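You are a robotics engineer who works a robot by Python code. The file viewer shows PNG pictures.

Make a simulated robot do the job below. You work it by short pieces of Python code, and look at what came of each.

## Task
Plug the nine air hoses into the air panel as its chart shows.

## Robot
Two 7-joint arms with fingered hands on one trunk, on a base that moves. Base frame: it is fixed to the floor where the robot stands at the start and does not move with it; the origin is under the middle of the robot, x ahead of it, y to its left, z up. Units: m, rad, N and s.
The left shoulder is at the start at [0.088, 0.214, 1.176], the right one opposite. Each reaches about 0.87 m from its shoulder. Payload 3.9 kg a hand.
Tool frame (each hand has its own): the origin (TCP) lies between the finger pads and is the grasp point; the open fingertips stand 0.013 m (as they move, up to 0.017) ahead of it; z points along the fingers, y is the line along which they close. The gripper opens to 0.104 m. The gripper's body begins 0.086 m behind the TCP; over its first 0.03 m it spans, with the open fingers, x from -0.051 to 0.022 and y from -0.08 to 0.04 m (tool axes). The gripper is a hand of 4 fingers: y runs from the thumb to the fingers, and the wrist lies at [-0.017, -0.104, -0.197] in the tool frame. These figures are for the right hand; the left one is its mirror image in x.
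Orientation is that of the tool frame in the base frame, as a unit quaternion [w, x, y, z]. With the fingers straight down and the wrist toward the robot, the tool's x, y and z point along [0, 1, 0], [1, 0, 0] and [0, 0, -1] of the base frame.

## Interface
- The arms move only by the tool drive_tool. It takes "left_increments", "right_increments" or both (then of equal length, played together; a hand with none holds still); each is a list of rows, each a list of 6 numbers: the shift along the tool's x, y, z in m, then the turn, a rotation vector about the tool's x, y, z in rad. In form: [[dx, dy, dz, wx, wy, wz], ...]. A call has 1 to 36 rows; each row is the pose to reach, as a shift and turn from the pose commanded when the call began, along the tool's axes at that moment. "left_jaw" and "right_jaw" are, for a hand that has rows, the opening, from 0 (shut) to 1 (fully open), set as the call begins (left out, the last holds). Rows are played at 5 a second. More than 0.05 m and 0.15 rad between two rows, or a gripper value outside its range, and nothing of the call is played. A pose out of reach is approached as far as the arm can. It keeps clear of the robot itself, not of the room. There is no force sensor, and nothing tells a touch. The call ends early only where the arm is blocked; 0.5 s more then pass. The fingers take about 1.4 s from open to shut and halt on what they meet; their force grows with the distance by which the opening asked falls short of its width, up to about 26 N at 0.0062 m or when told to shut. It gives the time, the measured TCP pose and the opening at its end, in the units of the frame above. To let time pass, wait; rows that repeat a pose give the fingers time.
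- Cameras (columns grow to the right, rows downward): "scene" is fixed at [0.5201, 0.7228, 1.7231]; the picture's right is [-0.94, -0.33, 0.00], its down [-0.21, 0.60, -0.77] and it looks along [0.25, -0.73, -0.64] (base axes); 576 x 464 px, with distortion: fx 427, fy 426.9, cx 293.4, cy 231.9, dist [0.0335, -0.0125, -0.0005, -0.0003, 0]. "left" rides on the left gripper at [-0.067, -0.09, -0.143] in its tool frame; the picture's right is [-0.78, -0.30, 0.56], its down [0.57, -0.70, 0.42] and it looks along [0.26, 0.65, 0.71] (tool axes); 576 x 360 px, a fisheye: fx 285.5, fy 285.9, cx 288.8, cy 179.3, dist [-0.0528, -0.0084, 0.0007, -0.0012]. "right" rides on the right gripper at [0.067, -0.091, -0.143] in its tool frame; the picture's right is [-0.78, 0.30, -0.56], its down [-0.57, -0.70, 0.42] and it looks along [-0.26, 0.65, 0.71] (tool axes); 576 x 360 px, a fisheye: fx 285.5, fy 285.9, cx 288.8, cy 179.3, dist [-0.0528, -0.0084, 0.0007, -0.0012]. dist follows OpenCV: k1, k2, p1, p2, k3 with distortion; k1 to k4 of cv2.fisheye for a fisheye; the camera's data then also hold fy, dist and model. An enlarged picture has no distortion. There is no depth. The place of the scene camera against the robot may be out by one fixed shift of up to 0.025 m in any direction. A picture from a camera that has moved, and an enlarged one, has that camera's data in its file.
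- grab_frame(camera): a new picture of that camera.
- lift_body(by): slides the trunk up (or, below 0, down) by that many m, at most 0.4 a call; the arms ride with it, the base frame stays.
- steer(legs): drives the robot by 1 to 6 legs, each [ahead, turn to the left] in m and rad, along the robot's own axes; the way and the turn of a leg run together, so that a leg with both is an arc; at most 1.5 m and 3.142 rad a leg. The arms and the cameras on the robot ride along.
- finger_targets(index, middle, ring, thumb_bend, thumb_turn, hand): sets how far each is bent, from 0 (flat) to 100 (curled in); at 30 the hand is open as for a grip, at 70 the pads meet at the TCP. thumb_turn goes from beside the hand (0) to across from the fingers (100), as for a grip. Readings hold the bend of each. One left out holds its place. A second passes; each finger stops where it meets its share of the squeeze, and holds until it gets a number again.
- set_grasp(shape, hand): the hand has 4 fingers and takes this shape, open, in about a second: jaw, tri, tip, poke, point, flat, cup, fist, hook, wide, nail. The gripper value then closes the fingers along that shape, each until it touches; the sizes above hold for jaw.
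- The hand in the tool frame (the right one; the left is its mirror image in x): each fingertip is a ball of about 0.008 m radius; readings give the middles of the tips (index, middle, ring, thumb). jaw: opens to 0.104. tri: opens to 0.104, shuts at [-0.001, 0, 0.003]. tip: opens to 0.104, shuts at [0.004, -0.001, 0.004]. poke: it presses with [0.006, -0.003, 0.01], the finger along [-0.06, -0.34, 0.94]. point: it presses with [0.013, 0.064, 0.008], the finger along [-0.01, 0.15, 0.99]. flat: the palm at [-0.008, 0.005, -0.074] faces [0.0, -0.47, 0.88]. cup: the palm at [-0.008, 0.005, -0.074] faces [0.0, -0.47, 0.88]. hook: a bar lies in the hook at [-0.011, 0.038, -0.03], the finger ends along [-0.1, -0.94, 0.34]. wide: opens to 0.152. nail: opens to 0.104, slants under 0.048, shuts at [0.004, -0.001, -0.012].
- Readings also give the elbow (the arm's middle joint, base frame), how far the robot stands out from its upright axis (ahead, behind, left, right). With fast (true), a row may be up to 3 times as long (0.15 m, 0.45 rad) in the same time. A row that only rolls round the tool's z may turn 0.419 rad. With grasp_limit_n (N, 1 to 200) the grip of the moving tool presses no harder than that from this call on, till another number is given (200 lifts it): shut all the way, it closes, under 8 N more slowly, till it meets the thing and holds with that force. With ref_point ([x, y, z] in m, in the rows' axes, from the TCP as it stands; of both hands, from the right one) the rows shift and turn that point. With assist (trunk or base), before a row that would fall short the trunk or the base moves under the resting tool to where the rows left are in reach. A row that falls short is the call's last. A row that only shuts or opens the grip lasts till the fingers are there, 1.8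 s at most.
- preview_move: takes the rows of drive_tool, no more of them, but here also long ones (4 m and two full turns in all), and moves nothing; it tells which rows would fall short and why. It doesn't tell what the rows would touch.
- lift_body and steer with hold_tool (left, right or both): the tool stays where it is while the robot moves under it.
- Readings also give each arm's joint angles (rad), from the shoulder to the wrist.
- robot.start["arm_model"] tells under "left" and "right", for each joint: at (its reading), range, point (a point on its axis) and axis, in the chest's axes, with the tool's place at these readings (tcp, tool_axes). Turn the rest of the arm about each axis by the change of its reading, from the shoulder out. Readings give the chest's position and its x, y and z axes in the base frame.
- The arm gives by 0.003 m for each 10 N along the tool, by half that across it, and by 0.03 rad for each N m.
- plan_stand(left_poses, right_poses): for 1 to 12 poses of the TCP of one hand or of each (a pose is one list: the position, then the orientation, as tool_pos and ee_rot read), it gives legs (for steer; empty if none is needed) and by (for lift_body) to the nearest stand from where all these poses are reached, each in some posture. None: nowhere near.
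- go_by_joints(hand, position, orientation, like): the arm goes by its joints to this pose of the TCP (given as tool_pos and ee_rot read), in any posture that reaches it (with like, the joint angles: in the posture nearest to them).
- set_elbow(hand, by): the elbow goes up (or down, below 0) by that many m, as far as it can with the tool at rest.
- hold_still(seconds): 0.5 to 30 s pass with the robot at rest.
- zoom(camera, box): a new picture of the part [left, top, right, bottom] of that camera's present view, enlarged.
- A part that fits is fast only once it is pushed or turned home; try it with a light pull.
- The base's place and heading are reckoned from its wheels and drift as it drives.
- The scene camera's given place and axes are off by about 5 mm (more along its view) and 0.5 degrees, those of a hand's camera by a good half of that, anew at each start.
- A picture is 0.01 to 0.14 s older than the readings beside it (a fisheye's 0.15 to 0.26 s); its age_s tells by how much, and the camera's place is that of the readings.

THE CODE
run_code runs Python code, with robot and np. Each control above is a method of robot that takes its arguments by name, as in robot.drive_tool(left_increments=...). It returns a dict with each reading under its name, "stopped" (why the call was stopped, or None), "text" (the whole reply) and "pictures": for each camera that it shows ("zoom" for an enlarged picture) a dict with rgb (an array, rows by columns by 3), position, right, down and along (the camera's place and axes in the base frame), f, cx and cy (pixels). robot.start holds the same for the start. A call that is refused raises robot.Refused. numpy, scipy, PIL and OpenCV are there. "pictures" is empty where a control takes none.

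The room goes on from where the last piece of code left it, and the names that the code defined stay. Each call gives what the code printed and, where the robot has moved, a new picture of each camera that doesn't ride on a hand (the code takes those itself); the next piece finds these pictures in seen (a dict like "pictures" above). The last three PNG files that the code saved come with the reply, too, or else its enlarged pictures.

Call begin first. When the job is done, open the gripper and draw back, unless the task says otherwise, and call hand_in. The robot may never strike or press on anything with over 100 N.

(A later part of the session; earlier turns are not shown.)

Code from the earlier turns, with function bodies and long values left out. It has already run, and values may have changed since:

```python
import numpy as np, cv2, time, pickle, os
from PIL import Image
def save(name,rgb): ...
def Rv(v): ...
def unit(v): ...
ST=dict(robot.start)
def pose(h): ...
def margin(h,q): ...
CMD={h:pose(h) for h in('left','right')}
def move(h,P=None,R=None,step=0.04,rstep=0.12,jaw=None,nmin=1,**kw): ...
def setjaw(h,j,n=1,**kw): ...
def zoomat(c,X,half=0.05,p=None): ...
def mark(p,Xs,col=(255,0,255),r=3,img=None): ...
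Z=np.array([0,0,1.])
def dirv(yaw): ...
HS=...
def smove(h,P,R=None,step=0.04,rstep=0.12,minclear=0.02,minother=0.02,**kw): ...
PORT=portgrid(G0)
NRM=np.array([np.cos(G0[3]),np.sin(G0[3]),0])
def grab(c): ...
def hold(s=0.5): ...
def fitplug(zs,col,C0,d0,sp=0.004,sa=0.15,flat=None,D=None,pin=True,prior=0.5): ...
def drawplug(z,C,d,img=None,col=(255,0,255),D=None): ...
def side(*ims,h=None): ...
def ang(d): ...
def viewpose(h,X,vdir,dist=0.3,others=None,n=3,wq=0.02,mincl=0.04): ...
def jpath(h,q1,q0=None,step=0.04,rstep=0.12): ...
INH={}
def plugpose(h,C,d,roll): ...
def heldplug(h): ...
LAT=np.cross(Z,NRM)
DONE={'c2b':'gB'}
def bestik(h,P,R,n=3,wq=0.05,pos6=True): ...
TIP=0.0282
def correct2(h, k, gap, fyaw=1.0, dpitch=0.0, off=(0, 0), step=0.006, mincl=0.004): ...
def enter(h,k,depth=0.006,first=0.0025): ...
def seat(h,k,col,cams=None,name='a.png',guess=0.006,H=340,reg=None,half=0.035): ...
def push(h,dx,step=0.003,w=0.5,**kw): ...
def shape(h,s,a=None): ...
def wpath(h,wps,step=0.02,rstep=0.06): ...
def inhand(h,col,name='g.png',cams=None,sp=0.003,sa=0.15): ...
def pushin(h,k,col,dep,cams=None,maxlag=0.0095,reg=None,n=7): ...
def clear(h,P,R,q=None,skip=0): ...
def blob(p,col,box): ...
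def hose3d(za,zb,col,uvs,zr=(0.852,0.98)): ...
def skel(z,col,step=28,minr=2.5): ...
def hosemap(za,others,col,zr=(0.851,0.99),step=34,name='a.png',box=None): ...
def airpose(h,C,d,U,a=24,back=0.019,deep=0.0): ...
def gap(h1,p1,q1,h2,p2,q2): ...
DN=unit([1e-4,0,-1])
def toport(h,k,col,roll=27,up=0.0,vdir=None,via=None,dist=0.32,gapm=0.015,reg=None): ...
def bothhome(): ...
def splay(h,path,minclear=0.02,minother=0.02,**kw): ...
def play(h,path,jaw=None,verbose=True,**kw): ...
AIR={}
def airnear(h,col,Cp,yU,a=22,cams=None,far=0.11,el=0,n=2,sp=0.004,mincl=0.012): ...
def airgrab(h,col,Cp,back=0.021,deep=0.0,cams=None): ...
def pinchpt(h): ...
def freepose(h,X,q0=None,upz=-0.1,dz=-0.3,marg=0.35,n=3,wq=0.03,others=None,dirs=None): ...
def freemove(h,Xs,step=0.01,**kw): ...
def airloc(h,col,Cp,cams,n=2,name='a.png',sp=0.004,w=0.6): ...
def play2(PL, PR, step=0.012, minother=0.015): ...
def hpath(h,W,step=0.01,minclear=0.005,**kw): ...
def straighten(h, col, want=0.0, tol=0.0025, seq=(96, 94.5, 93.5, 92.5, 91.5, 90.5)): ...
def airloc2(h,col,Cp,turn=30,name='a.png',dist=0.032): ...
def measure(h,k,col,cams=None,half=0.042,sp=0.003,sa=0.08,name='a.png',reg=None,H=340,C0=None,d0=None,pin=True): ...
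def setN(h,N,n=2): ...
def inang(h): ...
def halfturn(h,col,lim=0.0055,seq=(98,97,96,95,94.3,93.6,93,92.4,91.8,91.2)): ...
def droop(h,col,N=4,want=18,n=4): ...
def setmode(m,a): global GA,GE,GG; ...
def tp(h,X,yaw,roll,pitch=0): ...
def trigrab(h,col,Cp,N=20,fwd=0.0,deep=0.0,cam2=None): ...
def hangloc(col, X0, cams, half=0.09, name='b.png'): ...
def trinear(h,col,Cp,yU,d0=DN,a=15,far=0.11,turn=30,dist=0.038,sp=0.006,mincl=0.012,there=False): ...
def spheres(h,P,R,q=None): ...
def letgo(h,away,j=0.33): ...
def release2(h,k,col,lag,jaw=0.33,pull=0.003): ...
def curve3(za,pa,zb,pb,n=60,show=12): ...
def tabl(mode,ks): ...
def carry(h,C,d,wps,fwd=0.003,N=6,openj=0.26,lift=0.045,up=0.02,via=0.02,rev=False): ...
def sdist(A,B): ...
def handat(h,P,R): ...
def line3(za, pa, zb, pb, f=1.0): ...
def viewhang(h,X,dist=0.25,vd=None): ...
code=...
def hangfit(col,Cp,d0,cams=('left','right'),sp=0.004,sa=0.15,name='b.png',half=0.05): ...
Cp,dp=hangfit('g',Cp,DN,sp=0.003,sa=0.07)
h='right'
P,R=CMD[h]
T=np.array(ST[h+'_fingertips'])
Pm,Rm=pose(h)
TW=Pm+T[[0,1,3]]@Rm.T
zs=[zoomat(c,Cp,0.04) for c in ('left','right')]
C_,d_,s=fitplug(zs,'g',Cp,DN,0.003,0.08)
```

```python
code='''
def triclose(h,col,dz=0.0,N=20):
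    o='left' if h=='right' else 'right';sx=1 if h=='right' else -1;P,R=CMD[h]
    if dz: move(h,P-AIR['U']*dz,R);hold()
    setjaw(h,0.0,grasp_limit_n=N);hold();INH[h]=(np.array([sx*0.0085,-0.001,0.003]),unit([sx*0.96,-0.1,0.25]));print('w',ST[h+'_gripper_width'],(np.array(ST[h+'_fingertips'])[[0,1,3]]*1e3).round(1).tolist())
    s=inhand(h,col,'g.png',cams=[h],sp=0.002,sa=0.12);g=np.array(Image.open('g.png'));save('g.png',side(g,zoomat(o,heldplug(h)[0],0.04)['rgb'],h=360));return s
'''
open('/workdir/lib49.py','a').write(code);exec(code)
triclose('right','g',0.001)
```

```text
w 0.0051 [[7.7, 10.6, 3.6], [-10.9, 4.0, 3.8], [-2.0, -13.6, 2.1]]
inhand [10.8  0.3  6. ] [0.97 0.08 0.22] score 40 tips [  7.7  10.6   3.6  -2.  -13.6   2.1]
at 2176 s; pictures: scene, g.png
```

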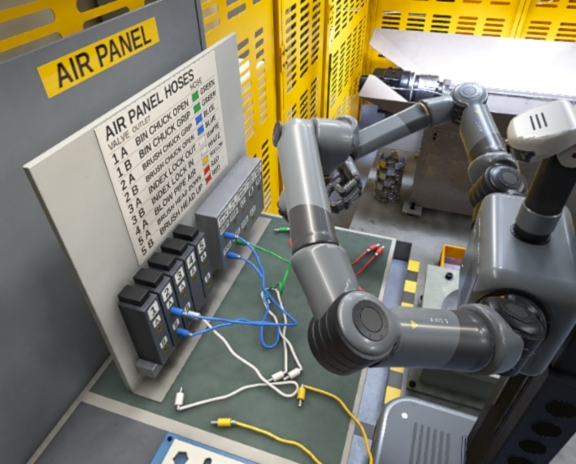

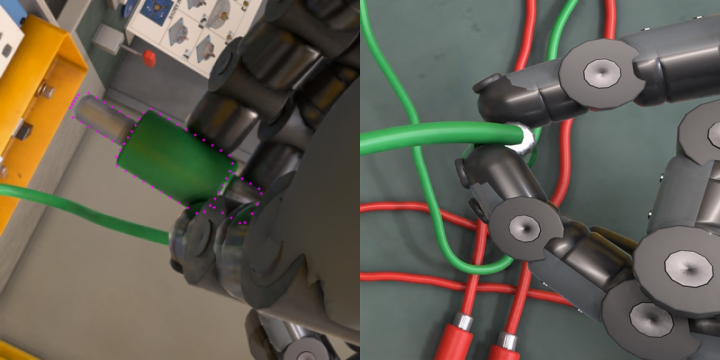

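```python
setmode('tip',20);print(letgo('left',(-0.02,0.14,0.0)))
setmode('tri',15)
for C_,yw,ro in [((0.78,-0.03,1.25),-10,85),((0.80,-0.03,1.40),0,95),((0.80,-0.03,1.50),10,100),((0.72,0.02,1.60),20,105),((0.72,0.02,1.60),0,105),((0.72,0.02,1.60),20,120)]:
    P,R=plugpose('right',np.array(C_),dirv(yw),ro);o=handat('right',P,R);print(C_,yw,ro,None if o is None else (round(o[1],2),round(o[2],3),o[3].round(2)))
```

```text
True
(0.78, -0.03, 1.25) -10 85 (0.58, 0.225, array([ 1.83,  1.55, -1.36,  1.94, -0.83,  0.92, -0.48]))
(0.8, -0.03, 1.4) 0 95 (0.86, 0.199, array([ 1.94,  1.37, -1.31,  1.5 , -0.51,  1.15, -0.72]))
(0.8, -0.03, 1.5) 10 100 (0.58, 0.18, array([ 2.06,  1.14, -1.31,  1.05, -0.34,  1.43, -0.84]))
(0.72, 0.02, 1.6) 20 105 (0.46, 0.241, array([ 2.24,  0.94, -1.28,  0.8 , -0.21,  1.55, -0.75]))
(0.72, 0.02, 1.6) 0 105 (0.71, 0.308, array([ 2.25,  1.1 , -1.18,  1.09, -0.52,  1.29, -0.41]))
(0.72, 0.02, 1.6) 20 120 (0.81, 0.227, array([ 2.08,  1.11, -1.22,  1.17, -0.03,  1.19, -0.77]))
at 2181 s; pictures: scene
```

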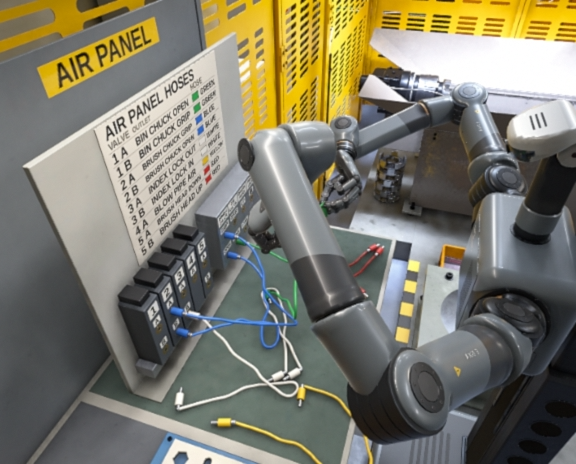

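```python
X0=np.array([0.75,0.02,1.0])
P,R,q=viewpose('left',X0,[-0.1,0.95,0.3],0.33);print(splay('left',jpath('left',q),minclear=0.015,minother=0.015))
setmode('tri',15)
W=[plugpose('right',np.array(C_),dirv(yw),ro) for C_,yw,ro in [((0.78,-0.04,1.22),-15,85),((0.82,-0.03,1.33),-5,92)]]
print(splay('right',wpath('right',W,0.015,0.08),minclear=0.03,minother=0.02));hold(1.0)
inhand('right','g',sp=0.002,sa=0.1)
save('b.png',side(zoomat('scene',np.array([0.8,0,1.08]),0.3)['rgb'],grab('left')['rgb'],h=450))
```

```text
view left cost 0.000 dir [-0.1   0.95  0.3 ] dist 0.33 q [ 0.89  1.9  -1.39  1.94 -0.41  1.47 -2.43] P [0.592 0.234 1.011]
True
True
inhand [11.4 -1.5  8.2] [0.9  0.15 0.41] score 51 tips [  7.9   8.5   3.5  -2.  -13.6   2.1]
at 2193 s; pictures: scene, g.png, b.png
```

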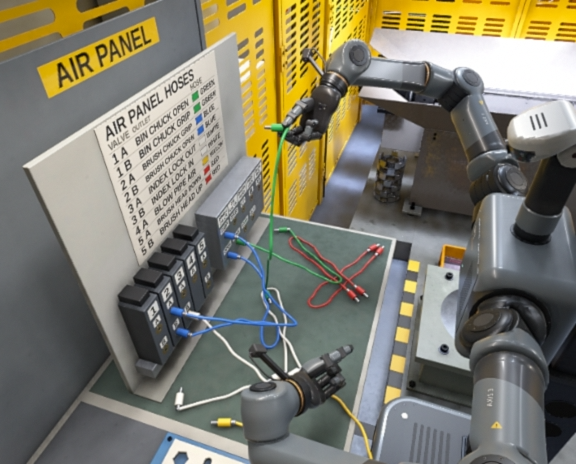

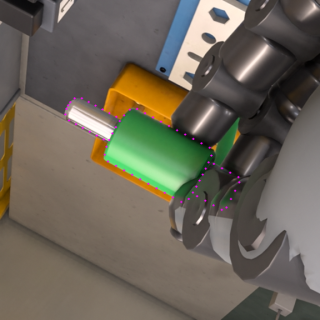

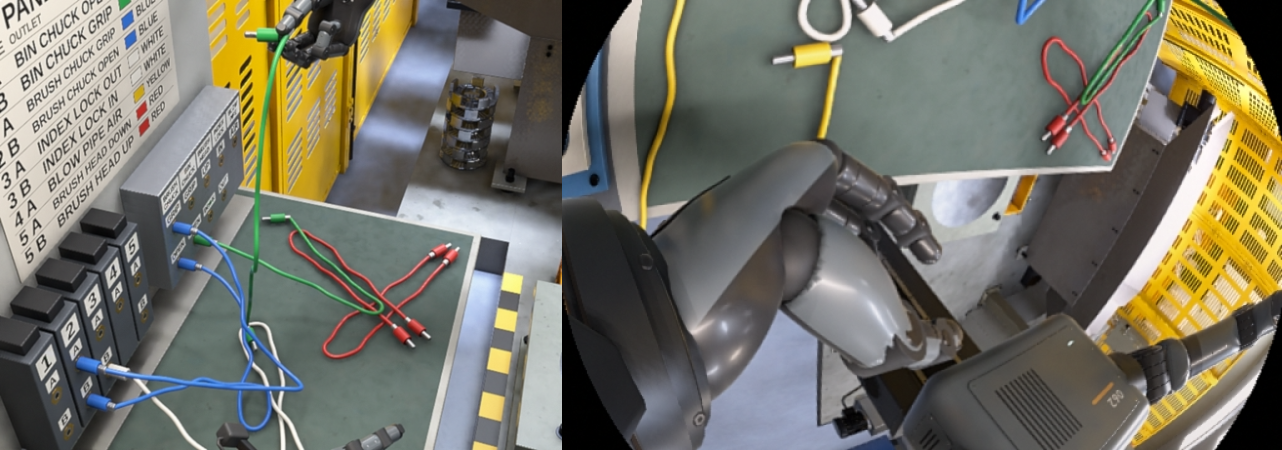

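```python
INHs=INH['right'];INH['right']=(np.array([0.0108,0.0,0.006]),unit([0.97,0.08,0.22]))
W=[plugpose('right',np.array(C_),dirv(yw),ro) for C_,yw,ro in [((0.835,-0.04,1.40),0,95),((0.82,-0.05,1.46),0,98)]]
print(splay('right',wpath('right',W,0.01,0.08),minclear=0.03,minother=0.02));hold(1.0)
INH['right']=INHs;inhand('right','g',sp=0.002,sa=0.1)
save('b.png',zoomat('scene',np.array([0.8,0,1.0]),0.22)['rgb'])
```

```text
True
inhand [11.4 -2.1  7.8] [0.89 0.13 0.43] score 49 tips [  7.1   9.2   4.1  -2.  -13.6   2.1]
at 2200 s; pictures: scene, g.png, b.png
```

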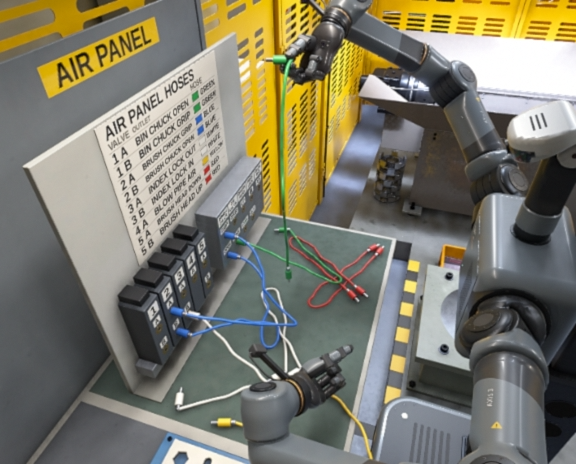

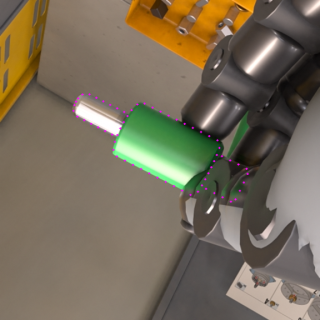

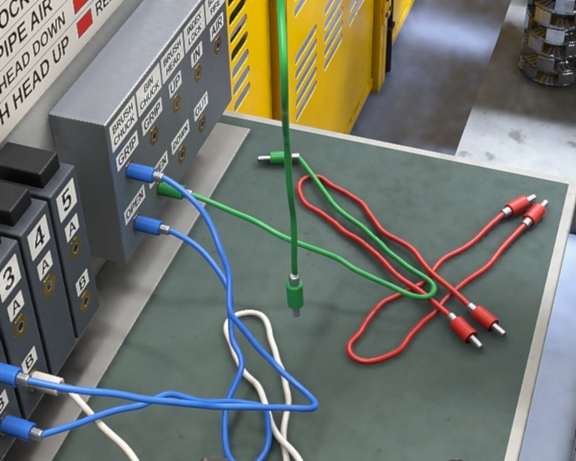

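```python
W=[plugpose('right',np.array(C_),dirv(yw),ro) for C_,yw,ro in [((0.80,-0.04,1.54),0,102),((0.745,0.03,1.63),0,108)]]
print(splay('right',wpath('right',W,0.008,0.08),minclear=0.03,minother=0.02))
X0=np.array([0.72,0.035,1.10]);setmode('tri',15)
shape('left','tri',15);setjaw('left',0.36)
U0=Rv(-DN*np.radians(30))@dirv(115);P,R=airpose('left',X0,DN,U0,15,back=0.026);q=bestik('left',P+U0*0.13,R);print(q, ang(U0))
print(splay('left',jpath('left',q),minclear=0.015,minother=0.015));hold(3.0)
Cp=hangloc('g',X0,['left','scene'],half=0.08);hold(0.5);Cp=hangloc('g',X0,['left','scene'],half=0.08)
inhand('right','g',sp=0.002,sa=0.1)
```

```text
True
None (145.0, -0.0)
Traceback (most recent call last):
  File "code285", line 6, in <module>
    print(splay('left',jpath('left',q),minclear=0.015,minother=0.015));hold(3.0)
                       ~~~~~^^^^^^^^^^
TypeError: unsupported operand type(s) for -: 'NoneType' and 'float'
at 2212 s; pictures: scene
```

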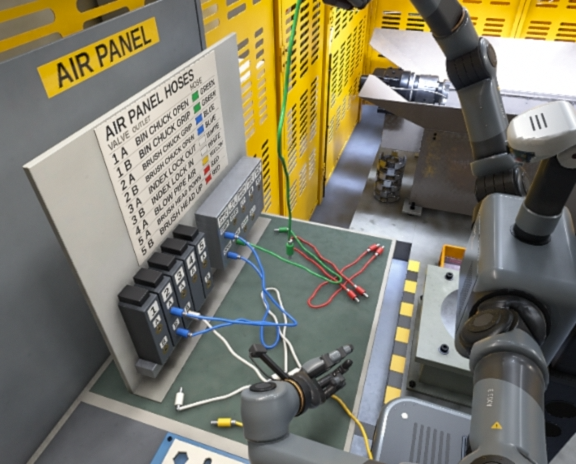

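```python
U0=dirv(85);P,R=airpose('left',X0,DN,U0,15,back=0.026);q=bestik('left',P+U0*0.13,R);print(q, ang(U0))
print(splay('left',jpath('left',q),minclear=0.015,minother=0.015));hold(3.0)
Cp=hangloc('g',X0,['left','scene'],half=0.08);hold(0.5);Cp=hangloc('g',X0,['left','scene'],half=0.08)
inhand('right','g',sp=0.002,sa=0.1)
```

```text
[ 1.3472  1.3284 -1.4     1.4238 -0.1086  1.9113 -0.0777] (85.0, 0.0)
True
hang [0.7461 0.1073 1.1316] [0.0009 0.0009]
hang [0.7479 0.1056 1.1316] [0.0015 0.0015]
inhand [12.2 -1.6  8.8] [0.89 0.12 0.45] score 53 tips [  6.7   8.3   3.8  -2.  -13.6   2.1]
at 2222 s; pictures: scene, b.png, g.png
```

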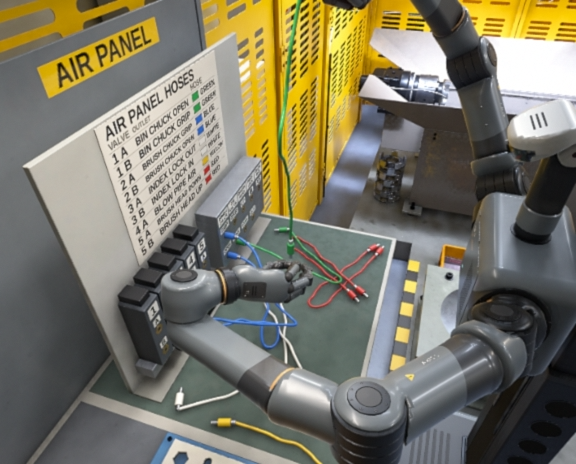

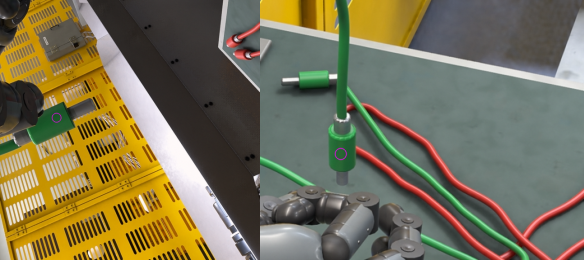

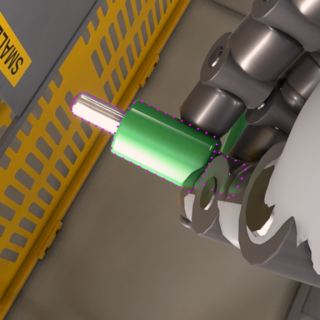

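```python
Cp=trinear('left','g',Cp,115,turn=-30,there=True)
if Cp is not None: Cp,dp=hangfit('g',Cp,AIR['dd'],cams=('left','scene'),sp=0.003,sa=0.1)
```

```text
first [0.7485 0.1044 1.1369] [ 0.12  0.2  -0.97] 55
 two views [0.7455 0.0992 1.1352] [ 0.  0. -1.] 47 | again [0.7453 0.1006 1.1343] 50
 hangfit [0.7453 0.1014 1.1346] [-0.    0.03 -1.  ] 26
at 2228 s; pictures: scene, a.png, b.png
```

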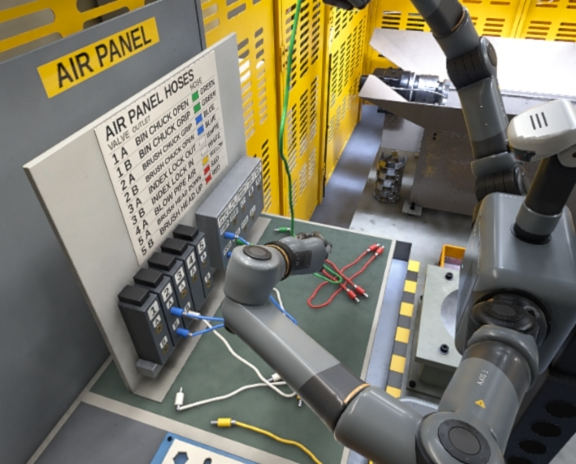

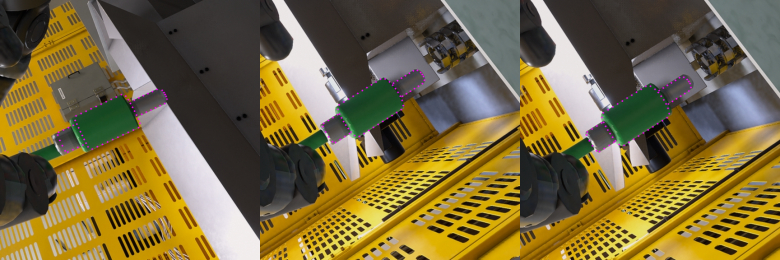

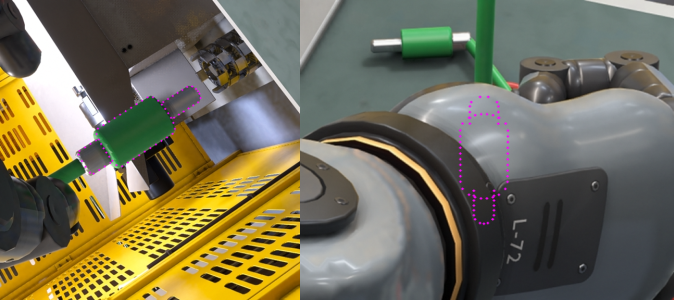

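```python
code='''
def triin(h,col,Cp,deep=0.0,fwd=0.0,w=1.0):
    U=AIR['U'];setmode('tri',AIR['a']);P,R=airpose(h,Cp,AIR['dd'],U,AIR['a'],back=fwd,deep=deep);o='left' if h=='right' else 'right'
    if np.linalg.norm(CMD[h][0]-P)>0.02: move(h,P+U*0.025,R,step=0.01)
    move(h,P,R,step=0.008,nmin=2);hold(w)
    T=np.array(ST[h+'_fingertips']);Pm,Rm=pose(h);TW=Pm+T[[0,1,3]]@Rm.T;zs=[zoomat(c,Cp,0.04) for c in (h,o)]
    C_,d_,s=fitplug(zs[:1],col,Cp,AIR['dd'],0.002,0.06);print(' in hand',(Rm.T@(C_-Pm)*1e3).round(1),(Rm.T@d_).round(2),'%.0f'%s)
    save('a.png',side(*[mark(z,TW,(0,255,255),9,drawplug(z,C_,d_)) for z in zs],h=420));return C_
'''
open('/workdir/lib49.py','a').write(code);exec(code)
AIR['dd']=DN;triin('left','g',np.array([0.7454,0.0998,1.135]),deep=0.0)
```

```text
in hand [-7.7 -2.8  2.4] [-0.98 -0.03  0.2 ] 49
at 2232 s; pictures: scene, a.png
```

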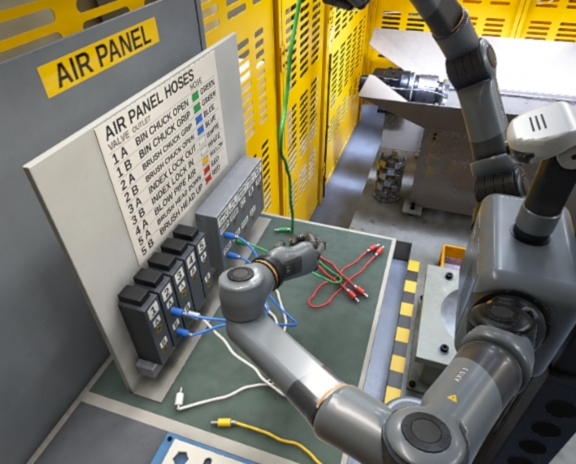

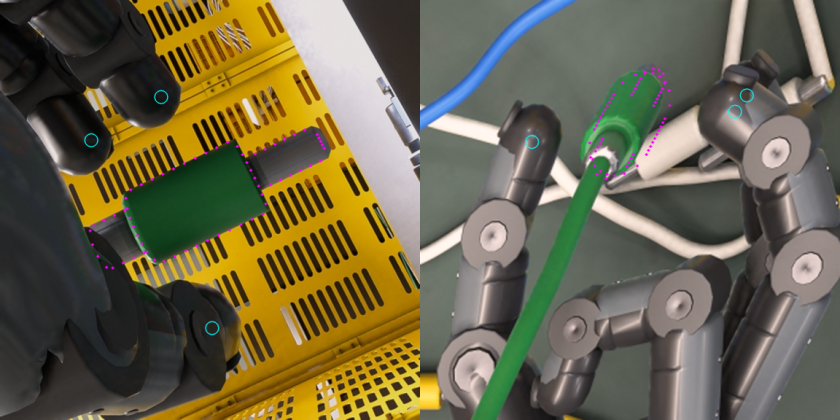

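```python
triclose('left','g',-0.001)
```

```text
w 0.0067 [[-8.0, 12.4, 4.8], [10.7, 3.1, 2.8], [1.0, -11.2, 2.0]]
inhand [-8.1 -1.   2.5] [-0.99 -0.06  0.13] score 15 tips [ -8.   12.4   4.8   1.  -11.2   2. ]
at 2237 s; pictures: scene, g.png
```

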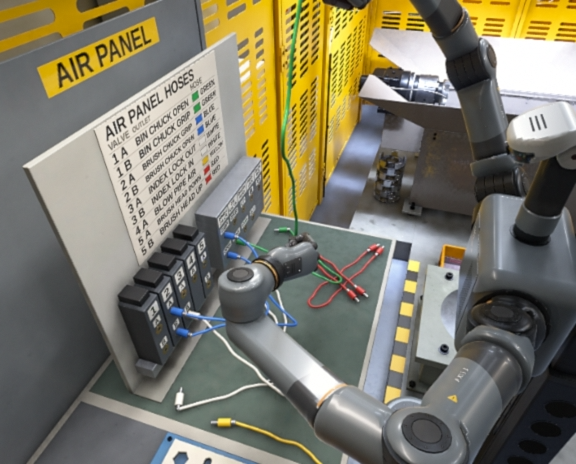

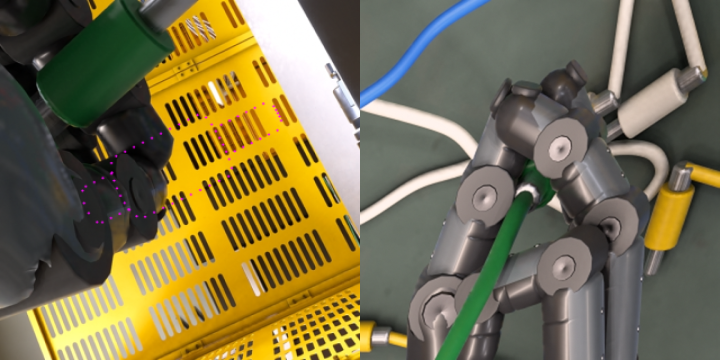

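```python
setjaw('left',0.36);hold(6.0)
C_=triin('left','g',np.array([0.7454,0.0998,1.135]),deep=-0.003,w=2.0)
```

```text
in hand [-5.3 -7.1  3.4] [-0.98 -0.05  0.18] 47
at 2248 s; pictures: scene, a.png
```

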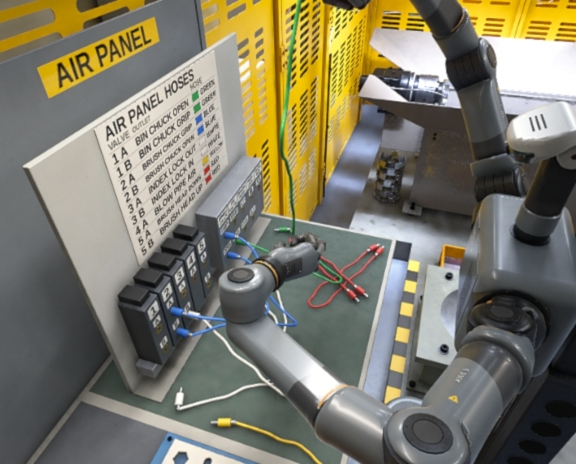

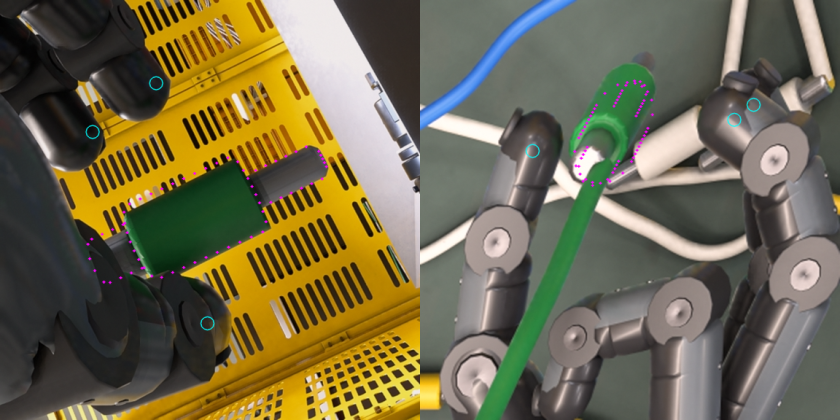

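```python
code='''
def swing(h,col,Cp,n=5,w=0.5):
    out=[];Pm,Rm=pose(h)
    for i in range(n):
        z=zoomat(h,Cp,0.04);C_,d_,s=fitplug([z],col,Cp,AIR['dd'],0.003,0.08);out.append(np.r_[Rm.T@(C_-Pm)*1e3,Rm.T@d_]);print('  ',out[-1].round(2),'%.0f'%s);hold(w)
    return np.array(out)
'''
open('/workdir/lib49.py','a').write(code);exec(code)
hold(8);o=swing('left','g',np.array([0.7454,0.0998,1.135]),6);print(o.mean(0),o.std(0))
save('a.png',side(*[zoomat(c,np.array([0.7454,0.0998,1.135]),0.04)['rgb'] for c in ('left','right')],h=400))
```

```text
[-5.75 -2.24  2.52 -0.99 -0.04  0.15] 52
   [-5.53 -2.88  3.04 -0.99 -0.05  0.15] 51
   [-5.7  -1.52  2.67 -0.99 -0.04  0.14] 52
   [-5.86 -2.11  2.3  -0.99 -0.04  0.13] 54
   [-5.77 -2.31  2.43 -0.99 -0.03  0.14] 53
   [-5.6  -1.34  2.85 -0.99 -0.05  0.14] 51
[-5.7003 -2.0673  2.6334 -0.9889 -0.0418  0.1419] [0.1084 0.5127 0.252  0.0012 0.0051 0.0075]
at 2259 s; pictures: scene, a.png
```

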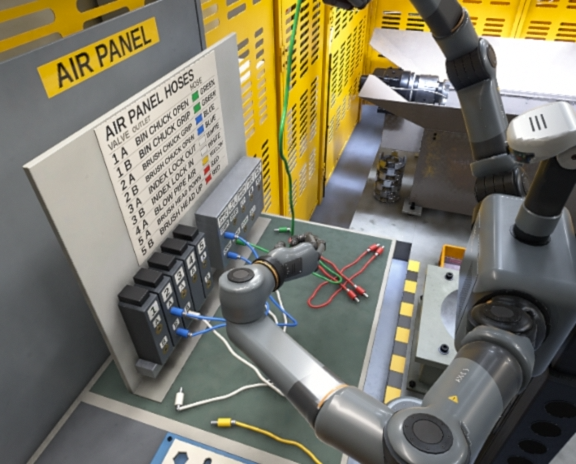

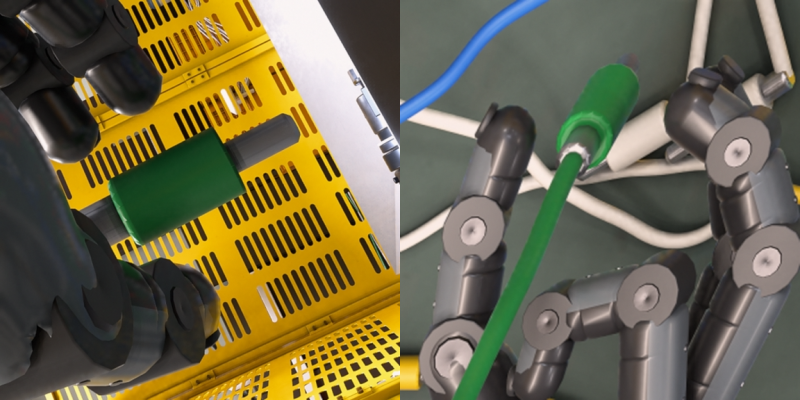

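```python
code='''
def triset(h,m,want=(0.009,-0.001,0.005)):
    sx=1 if h=='right' else -1;P,R=CMD[h];dl=np.array(m[:3])*1e-3-np.array(want)*[sx,1,1];move(h,P+R@dl,R,nmin=2);hold(0.8)
'''
open('/workdir/lib49.py','a').write(code);exec(code)
triset('left',o.mean(0));Cp=pose('left')[0]+pose('left')[1]@np.array([-0.009,-0.001,0.005]);o=swing('left','g',Cp,2)
triclose('left','g',0.0,N=16);hold(2);inhand('left','g','a.png')
```

```text
[-12.19  -1.79   5.55  -0.99  -0.05   0.13] 54
   [-12.1   -1.76   5.47  -0.99  -0.06   0.12] 54
w 0.0064 [[-7.1, 13.8, 4.2], [11.3, 5.5, 2.5], [0.7, -9.5, 1.6]]
inhand [-14.9   2.5   6.8] [-0.98 -0.16  0.11] score 50 tips [-7.1 13.8  4.2  0.7 -9.5  1.6]
inhand [-14.6   3.3   7.9] [-0.98 -0.16  0.09] score 51 tips [-7.1 13.8  4.2  0.7 -9.5  1.6]
at 2266 s; pictures: scene, g.png, a.png
```

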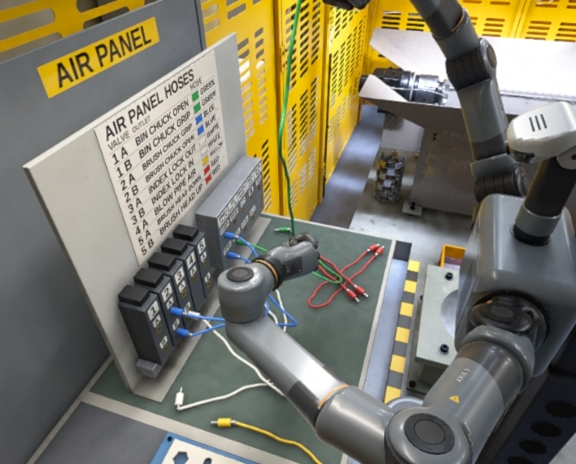

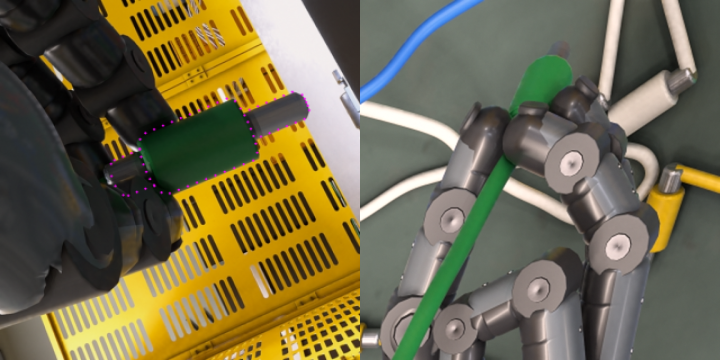

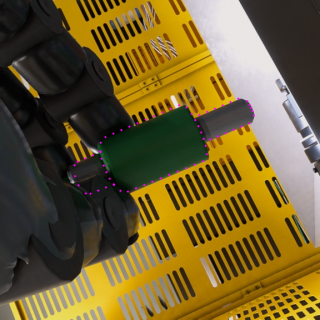

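```python
for i in range(3):
    hold(2.0);inhand('left','g','a.png',sp=0.002,sa=0.08)
inhand('right','g','g.png',sp=0.002,sa=0.08)
print(np.array(ST['left_fingertips'])*1e3,np.array(ST['right_fingertips'])*1e3)
save('b.png',zoomat('right',heldplug('left')[0],0.035)['rgb'])
```

```text
inhand [-14.7   3.1   7.8] [-0.98 -0.16  0.09] score 51 tips [-7.1 13.8  4.2  0.7 -9.5  1.6]
inhand [-14.7   3.1   7.7] [-0.98 -0.16  0.09] score 51 tips [-7.1 13.8  4.2  0.7 -9.5  1.6]
inhand [-14.7   3.2   7.9] [-0.98 -0.16  0.09] score 51 tips [-7.1 13.8  4.2  0.7 -9.5  1.6]
inhand [12.6 -1.7  9.6] [0.88 0.12 0.45] score 53 tips [  6.7   8.3   3.8  -2.  -13.6   2.1]
[[ -7.1  13.8   4.2]
 [ 10.6   4.5   2.3]
 [ 30.6  -5.7 -64.1]
 [  0.7  -9.5   1.6]] [[  6.7   8.3   3.8]
 [-11.    3.2   4. ]
 [-30.   -3.2 -63.6]
 [ -2.  -13.6   2.1]]
at 2272 s; pictures: scene, a.png, g.png, b.png
```

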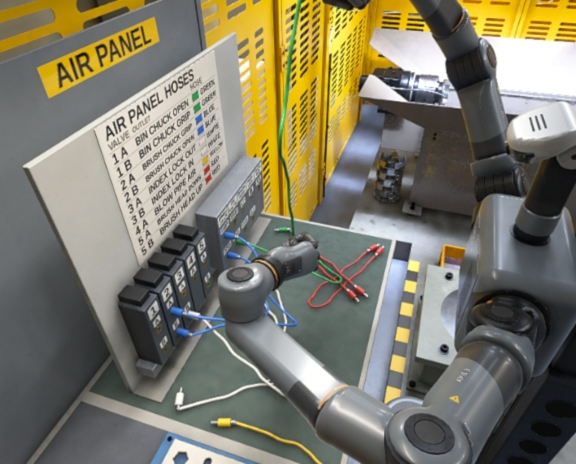

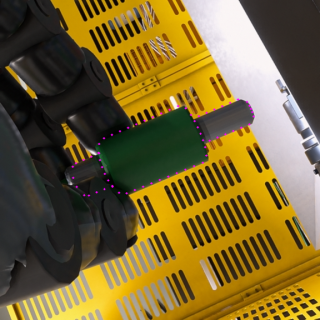

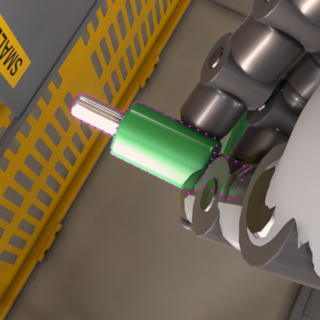

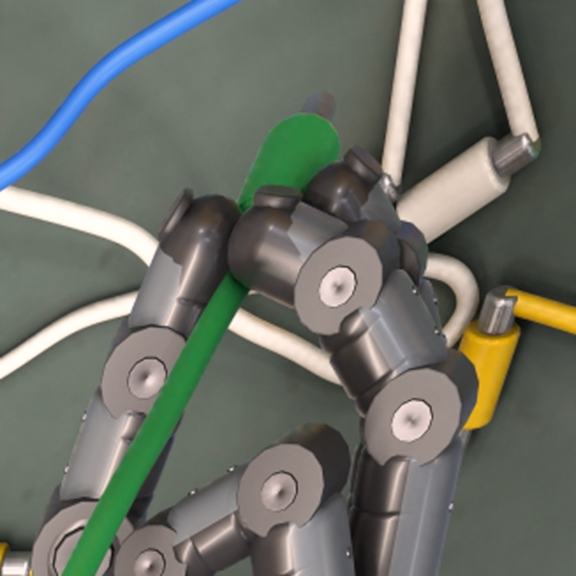

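```python
setmode('tri',15);k='c2t'
for ro in (15,27,40):
    P,R=plugpose('right',PORT[k]-NRM*0.0125,NRM,ro);o=handat('right',P,R);print(ro,o[1:3],clear('right',P,R,o[3],13))
for ro in (15,27,40,55):
    P,R=plugpose('left',PORT['1B']-NRM*0.0125,NRM,ro);q=bestik('left',P,R);print(ro,margin('left',q),clear('left',P,R,q),clear('left',P,R,q,13))
P,R=plugpose('right',PORT[k]-NRM*0.043,NRM,27);oth=handat('right',P,R)[0]
for vd,di in (([-0.42,0.8,0.42],0.32),([-0.5,0.7,0.5],0.33),([-0.55,0.75,0.35],0.33)):
    Po,Ro,qo=viewpose('left',PORT[k],vd,di,others=oth,udir=unit([0.8,-0.3,-0.4]));print('  plug',Po+Ro@INH['left'][0],(Ro@INH['left'][1]).round(2),'z',Ro[:,2].round(2))
```

```text
15 (0.6115804275622463, 0.00947933547827829) (0.11289330608278235, (3, 16))
27 (0.7316382507225183, 0.00947933547827818) (0.11254029480393578, (3, 16))
40 (0.8787696107531597, 0.00947933547827818) (0.11320365950879295, (3, 16))
15 0.4185737323504177 (-0.009262864210019855, (2, 12)) (0.03056720224940572, (2, 16))
27 0.4687885216454546 (-0.005171005767458024, (3, 12)) (0.031993889242311585, (2, 16))
40 0.5081343426721965 (-0.0051710057674579125, (3, 12)) (0.04796358042834202, (3, 16))
55 0.5147617618010192 (-0.0051710057674579125, (3, 12)) (0.06296958318670456, (3, 16))
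view left cost 0.004 dir [-0.39  0.82  0.42] dist 0.32 q [ 0.75  1.1  -0.6   1.78 -0.65  1.09 -0.79] P [0.768 0.03  1.15 ]
  plug [0.7818 0.0211 1.1443] [ 0.98 -0.04 -0.21] z [ 0.13 -0.93  0.33]
view left cost 0.008 dir [-0.47  0.73  0.5 ] dist 0.34 q [ 1.28  1.47 -1.24  1.98 -0.39  0.87 -1.05] P [0.742 0.017 1.142]
  plug [0.7558 0.0091 1.1364] [ 1.   -0.01 -0.06] z [ 0.09 -0.98  0.16]
view left cost 0.007 dir [-0.52  0.78  0.35] dist 0.34 q [ 0.67  1.27 -0.67  2.03 -0.5   0.75 -0.89] P [0.748 0.018 1.146]
  plug [0.7626 0.011  1.1411] [ 0.97  0.09 -0.21] z [ 0.27 -0.87  0.41]
at 2272 s; pictures: none, as the robot has not moved
```

```python
Po,Ro,qo=viewpose('left',PORT[k],[-0.42,0.8,0.42],0.34,others=oth,udir=unit([0.8,-0.3,-0.4]))
print(splay('right',wpath('right',[plugpose('right',np.array([0.79,-0.07,1.44]),dirv(0),95)],0.015,0.08),minclear=0.03))
print(splay('left',wpath('left',[(Po+np.array([-0.01,0.10,0.0]),Ro)],0.015,0.08),minclear=0.03))
print(splay('right',wpath('right',[plugpose('right',np.array([0.82,-0.12,1.22]),dirv(0),60),plugpose('right',PORT[k]-NRM*0.10+Z*0.03,NRM,30)],0.015,0.08),minclear=0.02));hold()
inhand('right','g','g.png',sp=0.002,sa=0.1);inhand('left','g','a.png',sp=0.002,sa=0.1)
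save('b.png',zoomat('scene',np.array([0.8,0,1.05]),0.25)['rgb'])
```

```text
view left cost 0.003 dir [-0.4   0.81  0.42] dist 0.34 q [ 0.88  1.3  -0.81  1.86 -0.37  0.97 -0.88] P [0.768 0.038 1.168]
True
True
True
inhand [14.9  0.1  9.1] [0.87 0.12 0.48] score 53 tips [  6.8   8.8   4.4  -1.6 -12.7   1.7]
inhand [-15.4   3.2   7.6] [-0.97 -0.19  0.13] score 46 tips [-7.1 13.8  4.2  0.7 -9.5  1.6]
at 2287 s; pictures: scene, g.png, a.png, b.png
```

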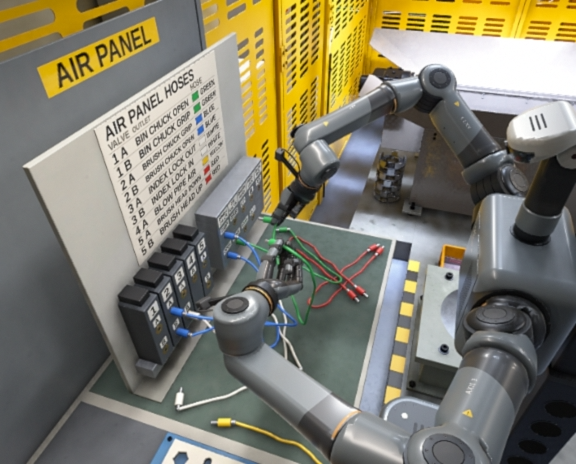

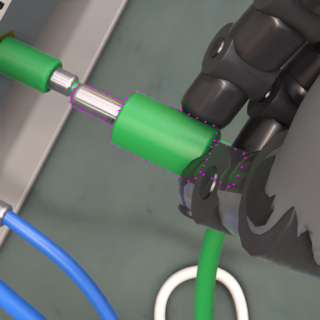

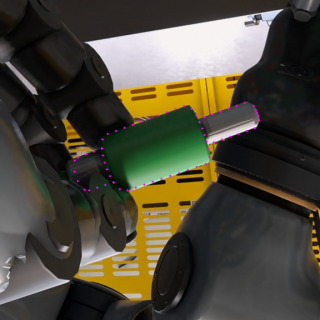

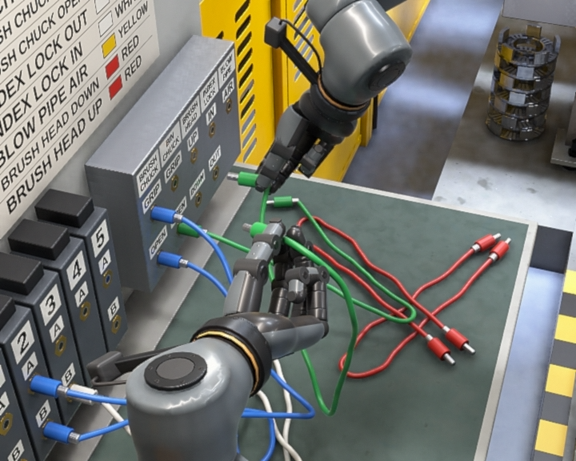

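```python
h='right';P,R=plugpose(h,PORT[k]-NRM*0.015-NRM*TIP,NRM,27)
print(splay(h,wpath(h,[(P-NRM*0.03+Z*0.008,R),(P,R)],0.012,0.06),minclear=0.008))
print(smove('left',Po,Ro,step=0.015,minclear=0.015,minother=0.012));hold()
measure(h,k,'g',sp=0.004,sa=0.12,H=400)
```

```text
True
True
 reg right [-0.6 -0.6 -0.3] q 0.56; reg left [-1.   0.6 -2.2] q 0.60;
 tip gap 15.2 left 2.4 up -1.8 | yaw 0.0 pitch -1.0 | score 47 | inhand [12.3 -2.5 11.1] [0.86 0.13 0.5 ]
at 2291 s; pictures: scene, a.png
```

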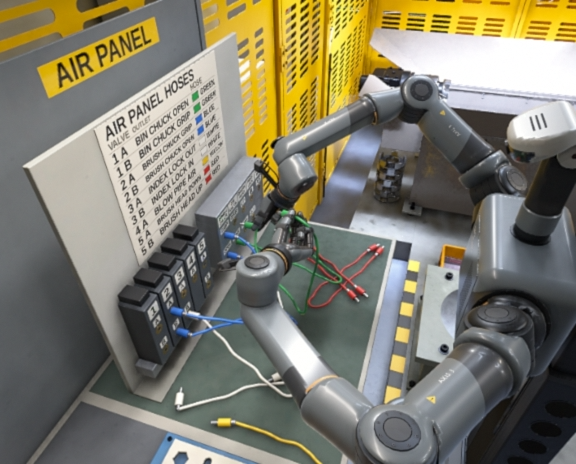

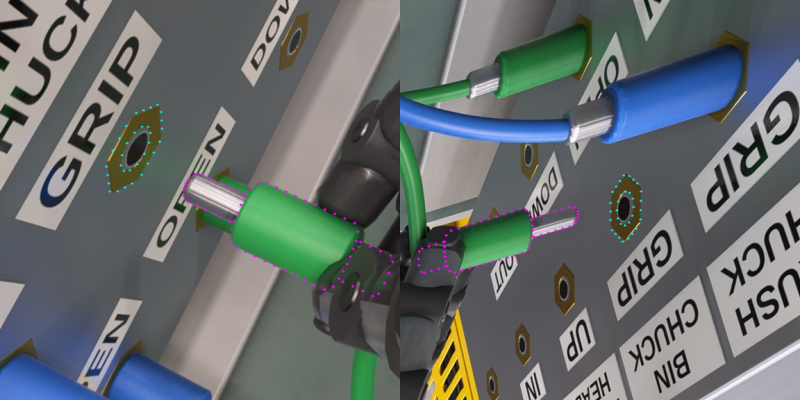

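```python
correct2(h,k,0.004,dpitch=-1.0);hold();measure(h,k,'g',sp=0.002,sa=0.05,H=400)
```

```text
clear 0.031 (2, 0) home 0.011 (2, 0)
 reg right [0.2 0.2 0.1] q 0.55; reg left [-0.9  0.7 -2.2] q 0.53;
 tip gap 3.7 left 0.9 up 0.1 | yaw -0.0 pitch -0.0 | score 44 | inhand [11.6 -2.8 10.3] [0.86 0.12 0.49]
at 2292 s; pictures: scene, a.png
```

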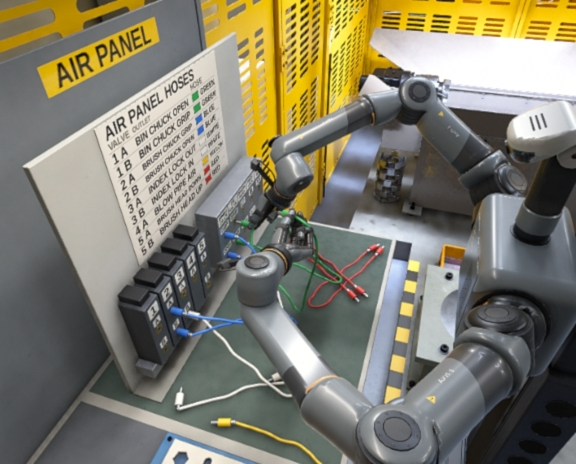

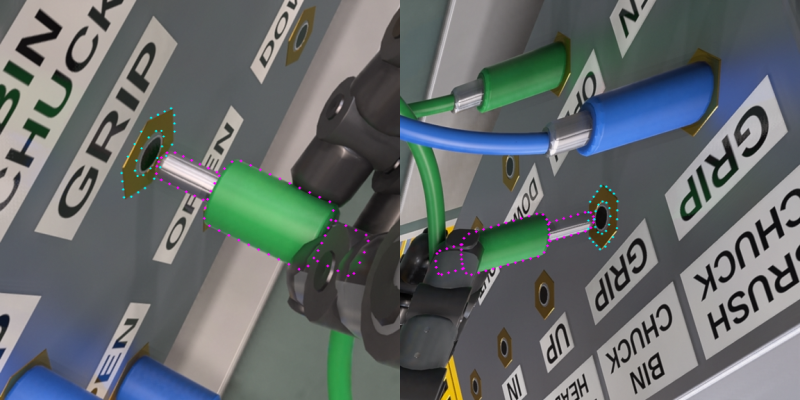

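```python
enter(h,k);dep=seat(h,k,'g')[0]
if dep>0.003: dep,lag=pushin(h,k,'g',dep)
```

```text
entered; lag -0.2 lat 0.7 up 1.0 [  6.8   8.8   4.4  -1.4 -11.3   2.6]
 depth 4.8 of 15.7 | left 0.0 up 0.3 | yaw 0.3 pitch -0.3 | score 31
push 0.005 lag 0.5 lat 0.5 up 2.3 [  6.8   8.8   4.4  -1.4 -11.3   2.6]
 depth 9.8 of 15.7 | left -2.0 up -0.6 | yaw 0.9 pitch -0.5 | score 26
push 0.005 lag 3.7 lat 0.3 up 2.8 [  6.8   8.8   4.4  -1.4 -11.3   2.6]
 depth 11.0 of 15.7 | left 0.1 up 0.4 | yaw 0.6 pitch -0.8 | score 31
push 0.005 lag 1.7 lat 0.5 up 0.7 [  6.8   8.8   4.4  -1.8 -12.    2.7]
 depth 16.3 of 15.7 | left -0.1 up -0.1 | yaw -0.2 pitch -0.2 | score 26
at 2298 s; pictures: scene, a.png
```

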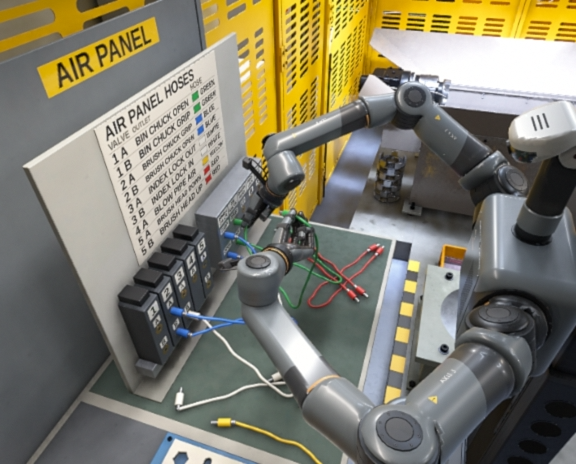

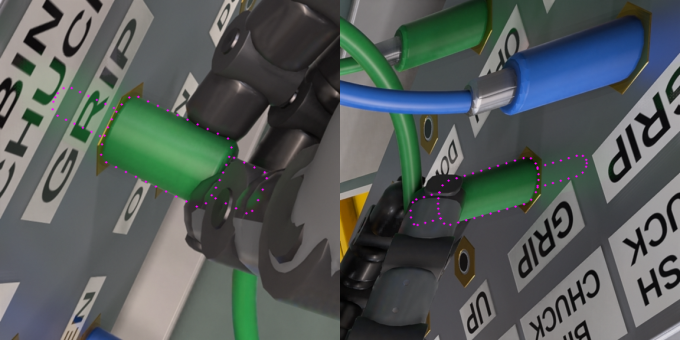

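```python
lag=push(h,0.0025);setmode('tri',15);release2(h,k,'g',lag);DONE['c2t']='gA'
inhand('left','g','g.png',sp=0.002,sa=0.1)
for ro in (27,40,55,70,85):
  for up in (0,4):
    dd=Rv(-LAT*np.radians(up))@NRM;P,R=plugpose('left',PORT['1B']-NRM*0.0125,dd,ro);q=bestik('left',P,R);print(ro,up,None if q is None else (round(margin('left',q),2),clear('left',P,R,q)))
print(HS[10:].round(3))
```

```text
push 0.0025 lag 3.9 lat 0.4 up 0.8 [  6.8   8.8   4.4  -1.8 -12.    2.7]
push -0.006921220309808762 lag -2.2 lat 0.4 up 0.6 [  6.8   8.8   4.4  -1.5 -11.6   1.8]
inhand [-15.1   2.    7.5] [-0.97 -0.2   0.15] score 52 tips [-7.1 13.8  4.2  0.7 -9.4  1.9]
27 0 (0.49, (-0.0011587577066647196, (2, 12)))
27 4 (0.56, (0.0018125007839704561, (2, 12)))
40 0 (0.58, (-0.0022246663097052477, (2, 12)))
40 4 (0.67, (0.00048454092412000827, (2, 12)))
55 0 (0.56, (0.0012628023042014734, (3, 12)))
55 4 (0.65, (0.009523019161732389, (2, 8)))
70 0 (0.53, (0.002116046607995841, (3, 12)))
70 4 (0.62, (0.011307300012297312, (2, 8)))
85 0 (0.44, (0.011431693085931071, (2, 7)))
85 4 (0.52, (0.013512444009630038, (2, 0)))
[[-0.015 -0.05  -0.135  0.04 ]
 [-0.017 -0.104 -0.197  0.055]
 [ 0.07  -0.099 -0.152  0.02 ]]
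at 2306 s; pictures: scene, s.png, g.png
```

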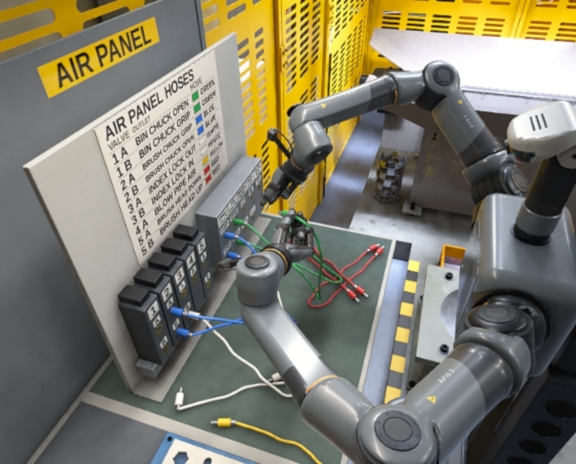

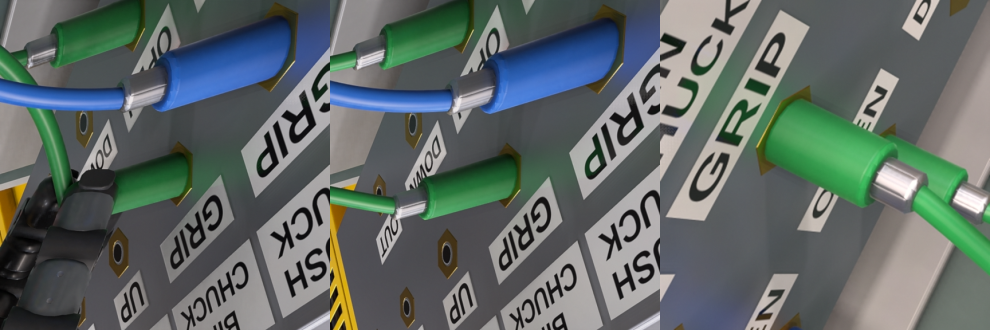

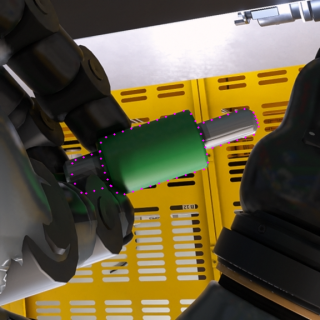

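```python
code='''
def hoseblock(y0=-0.07,y1=0.3,z=1.0): return np.array([[x_,y_,z-(0.93-x_)*0.35,0.0] for x_ in (0.76,0.82,0.88,0.93) for y_ in np.arange(y0,y1+0.01,0.05)])
'''
open('/workdir/lib49.py','a').write(code);exec(code)
P,R=CMD['right'];print(smove('right',P+np.array([-0.06,-0.10,0.05]),R))
h='left';k='1B';setmode('tri',15)
W=[plugpose(h,np.array(C_),NRM,ro) for C_,ro in [((0.79,0.18,1.13),85),((0.83,0.30,1.06),65),((0.875,0.305,0.975),60)]]
print(splay(h,wpath(h,W,0.012,0.07),minclear=0.012));hold()
inhand(h,'g','g.png',sp=0.002,sa=0.1)
P,R=plugpose(h,PORT[k]-NRM*0.03,NRM,60);oth=np.vstack([handat(h,P,R)[0],hoseblock()])
Po,Ro,qo=viewpose('right',PORT[k],[-0.5,-0.7,0.5],0.36,others=oth)
print(splay('right',jpath('right',qo),minclear=0.015,minother=0.012));hold()
save('b.png',side(zoomat('scene',np.array([0.85,0.12,0.98]),0.25)['rgb'],zoomat('right',PORT[k]-NRM*0.06,0.15)['rgb'],h=450))
```

```text
True
True
inhand [-14.3   2.2   7.3] [-0.96 -0.22  0.16] score 2 tips [-7.2  8.   3.6  0.3 -0.4 -0.3]
view right cost 0.006 dir [-0.48 -0.67  0.56] dist 0.40 q [ 2.07  0.8  -1.81  1.79 -1.33  0.91 -0.01] P [0.765 0.098 1.005]
True
at 2320 s; pictures: scene, g.png, b.png
```

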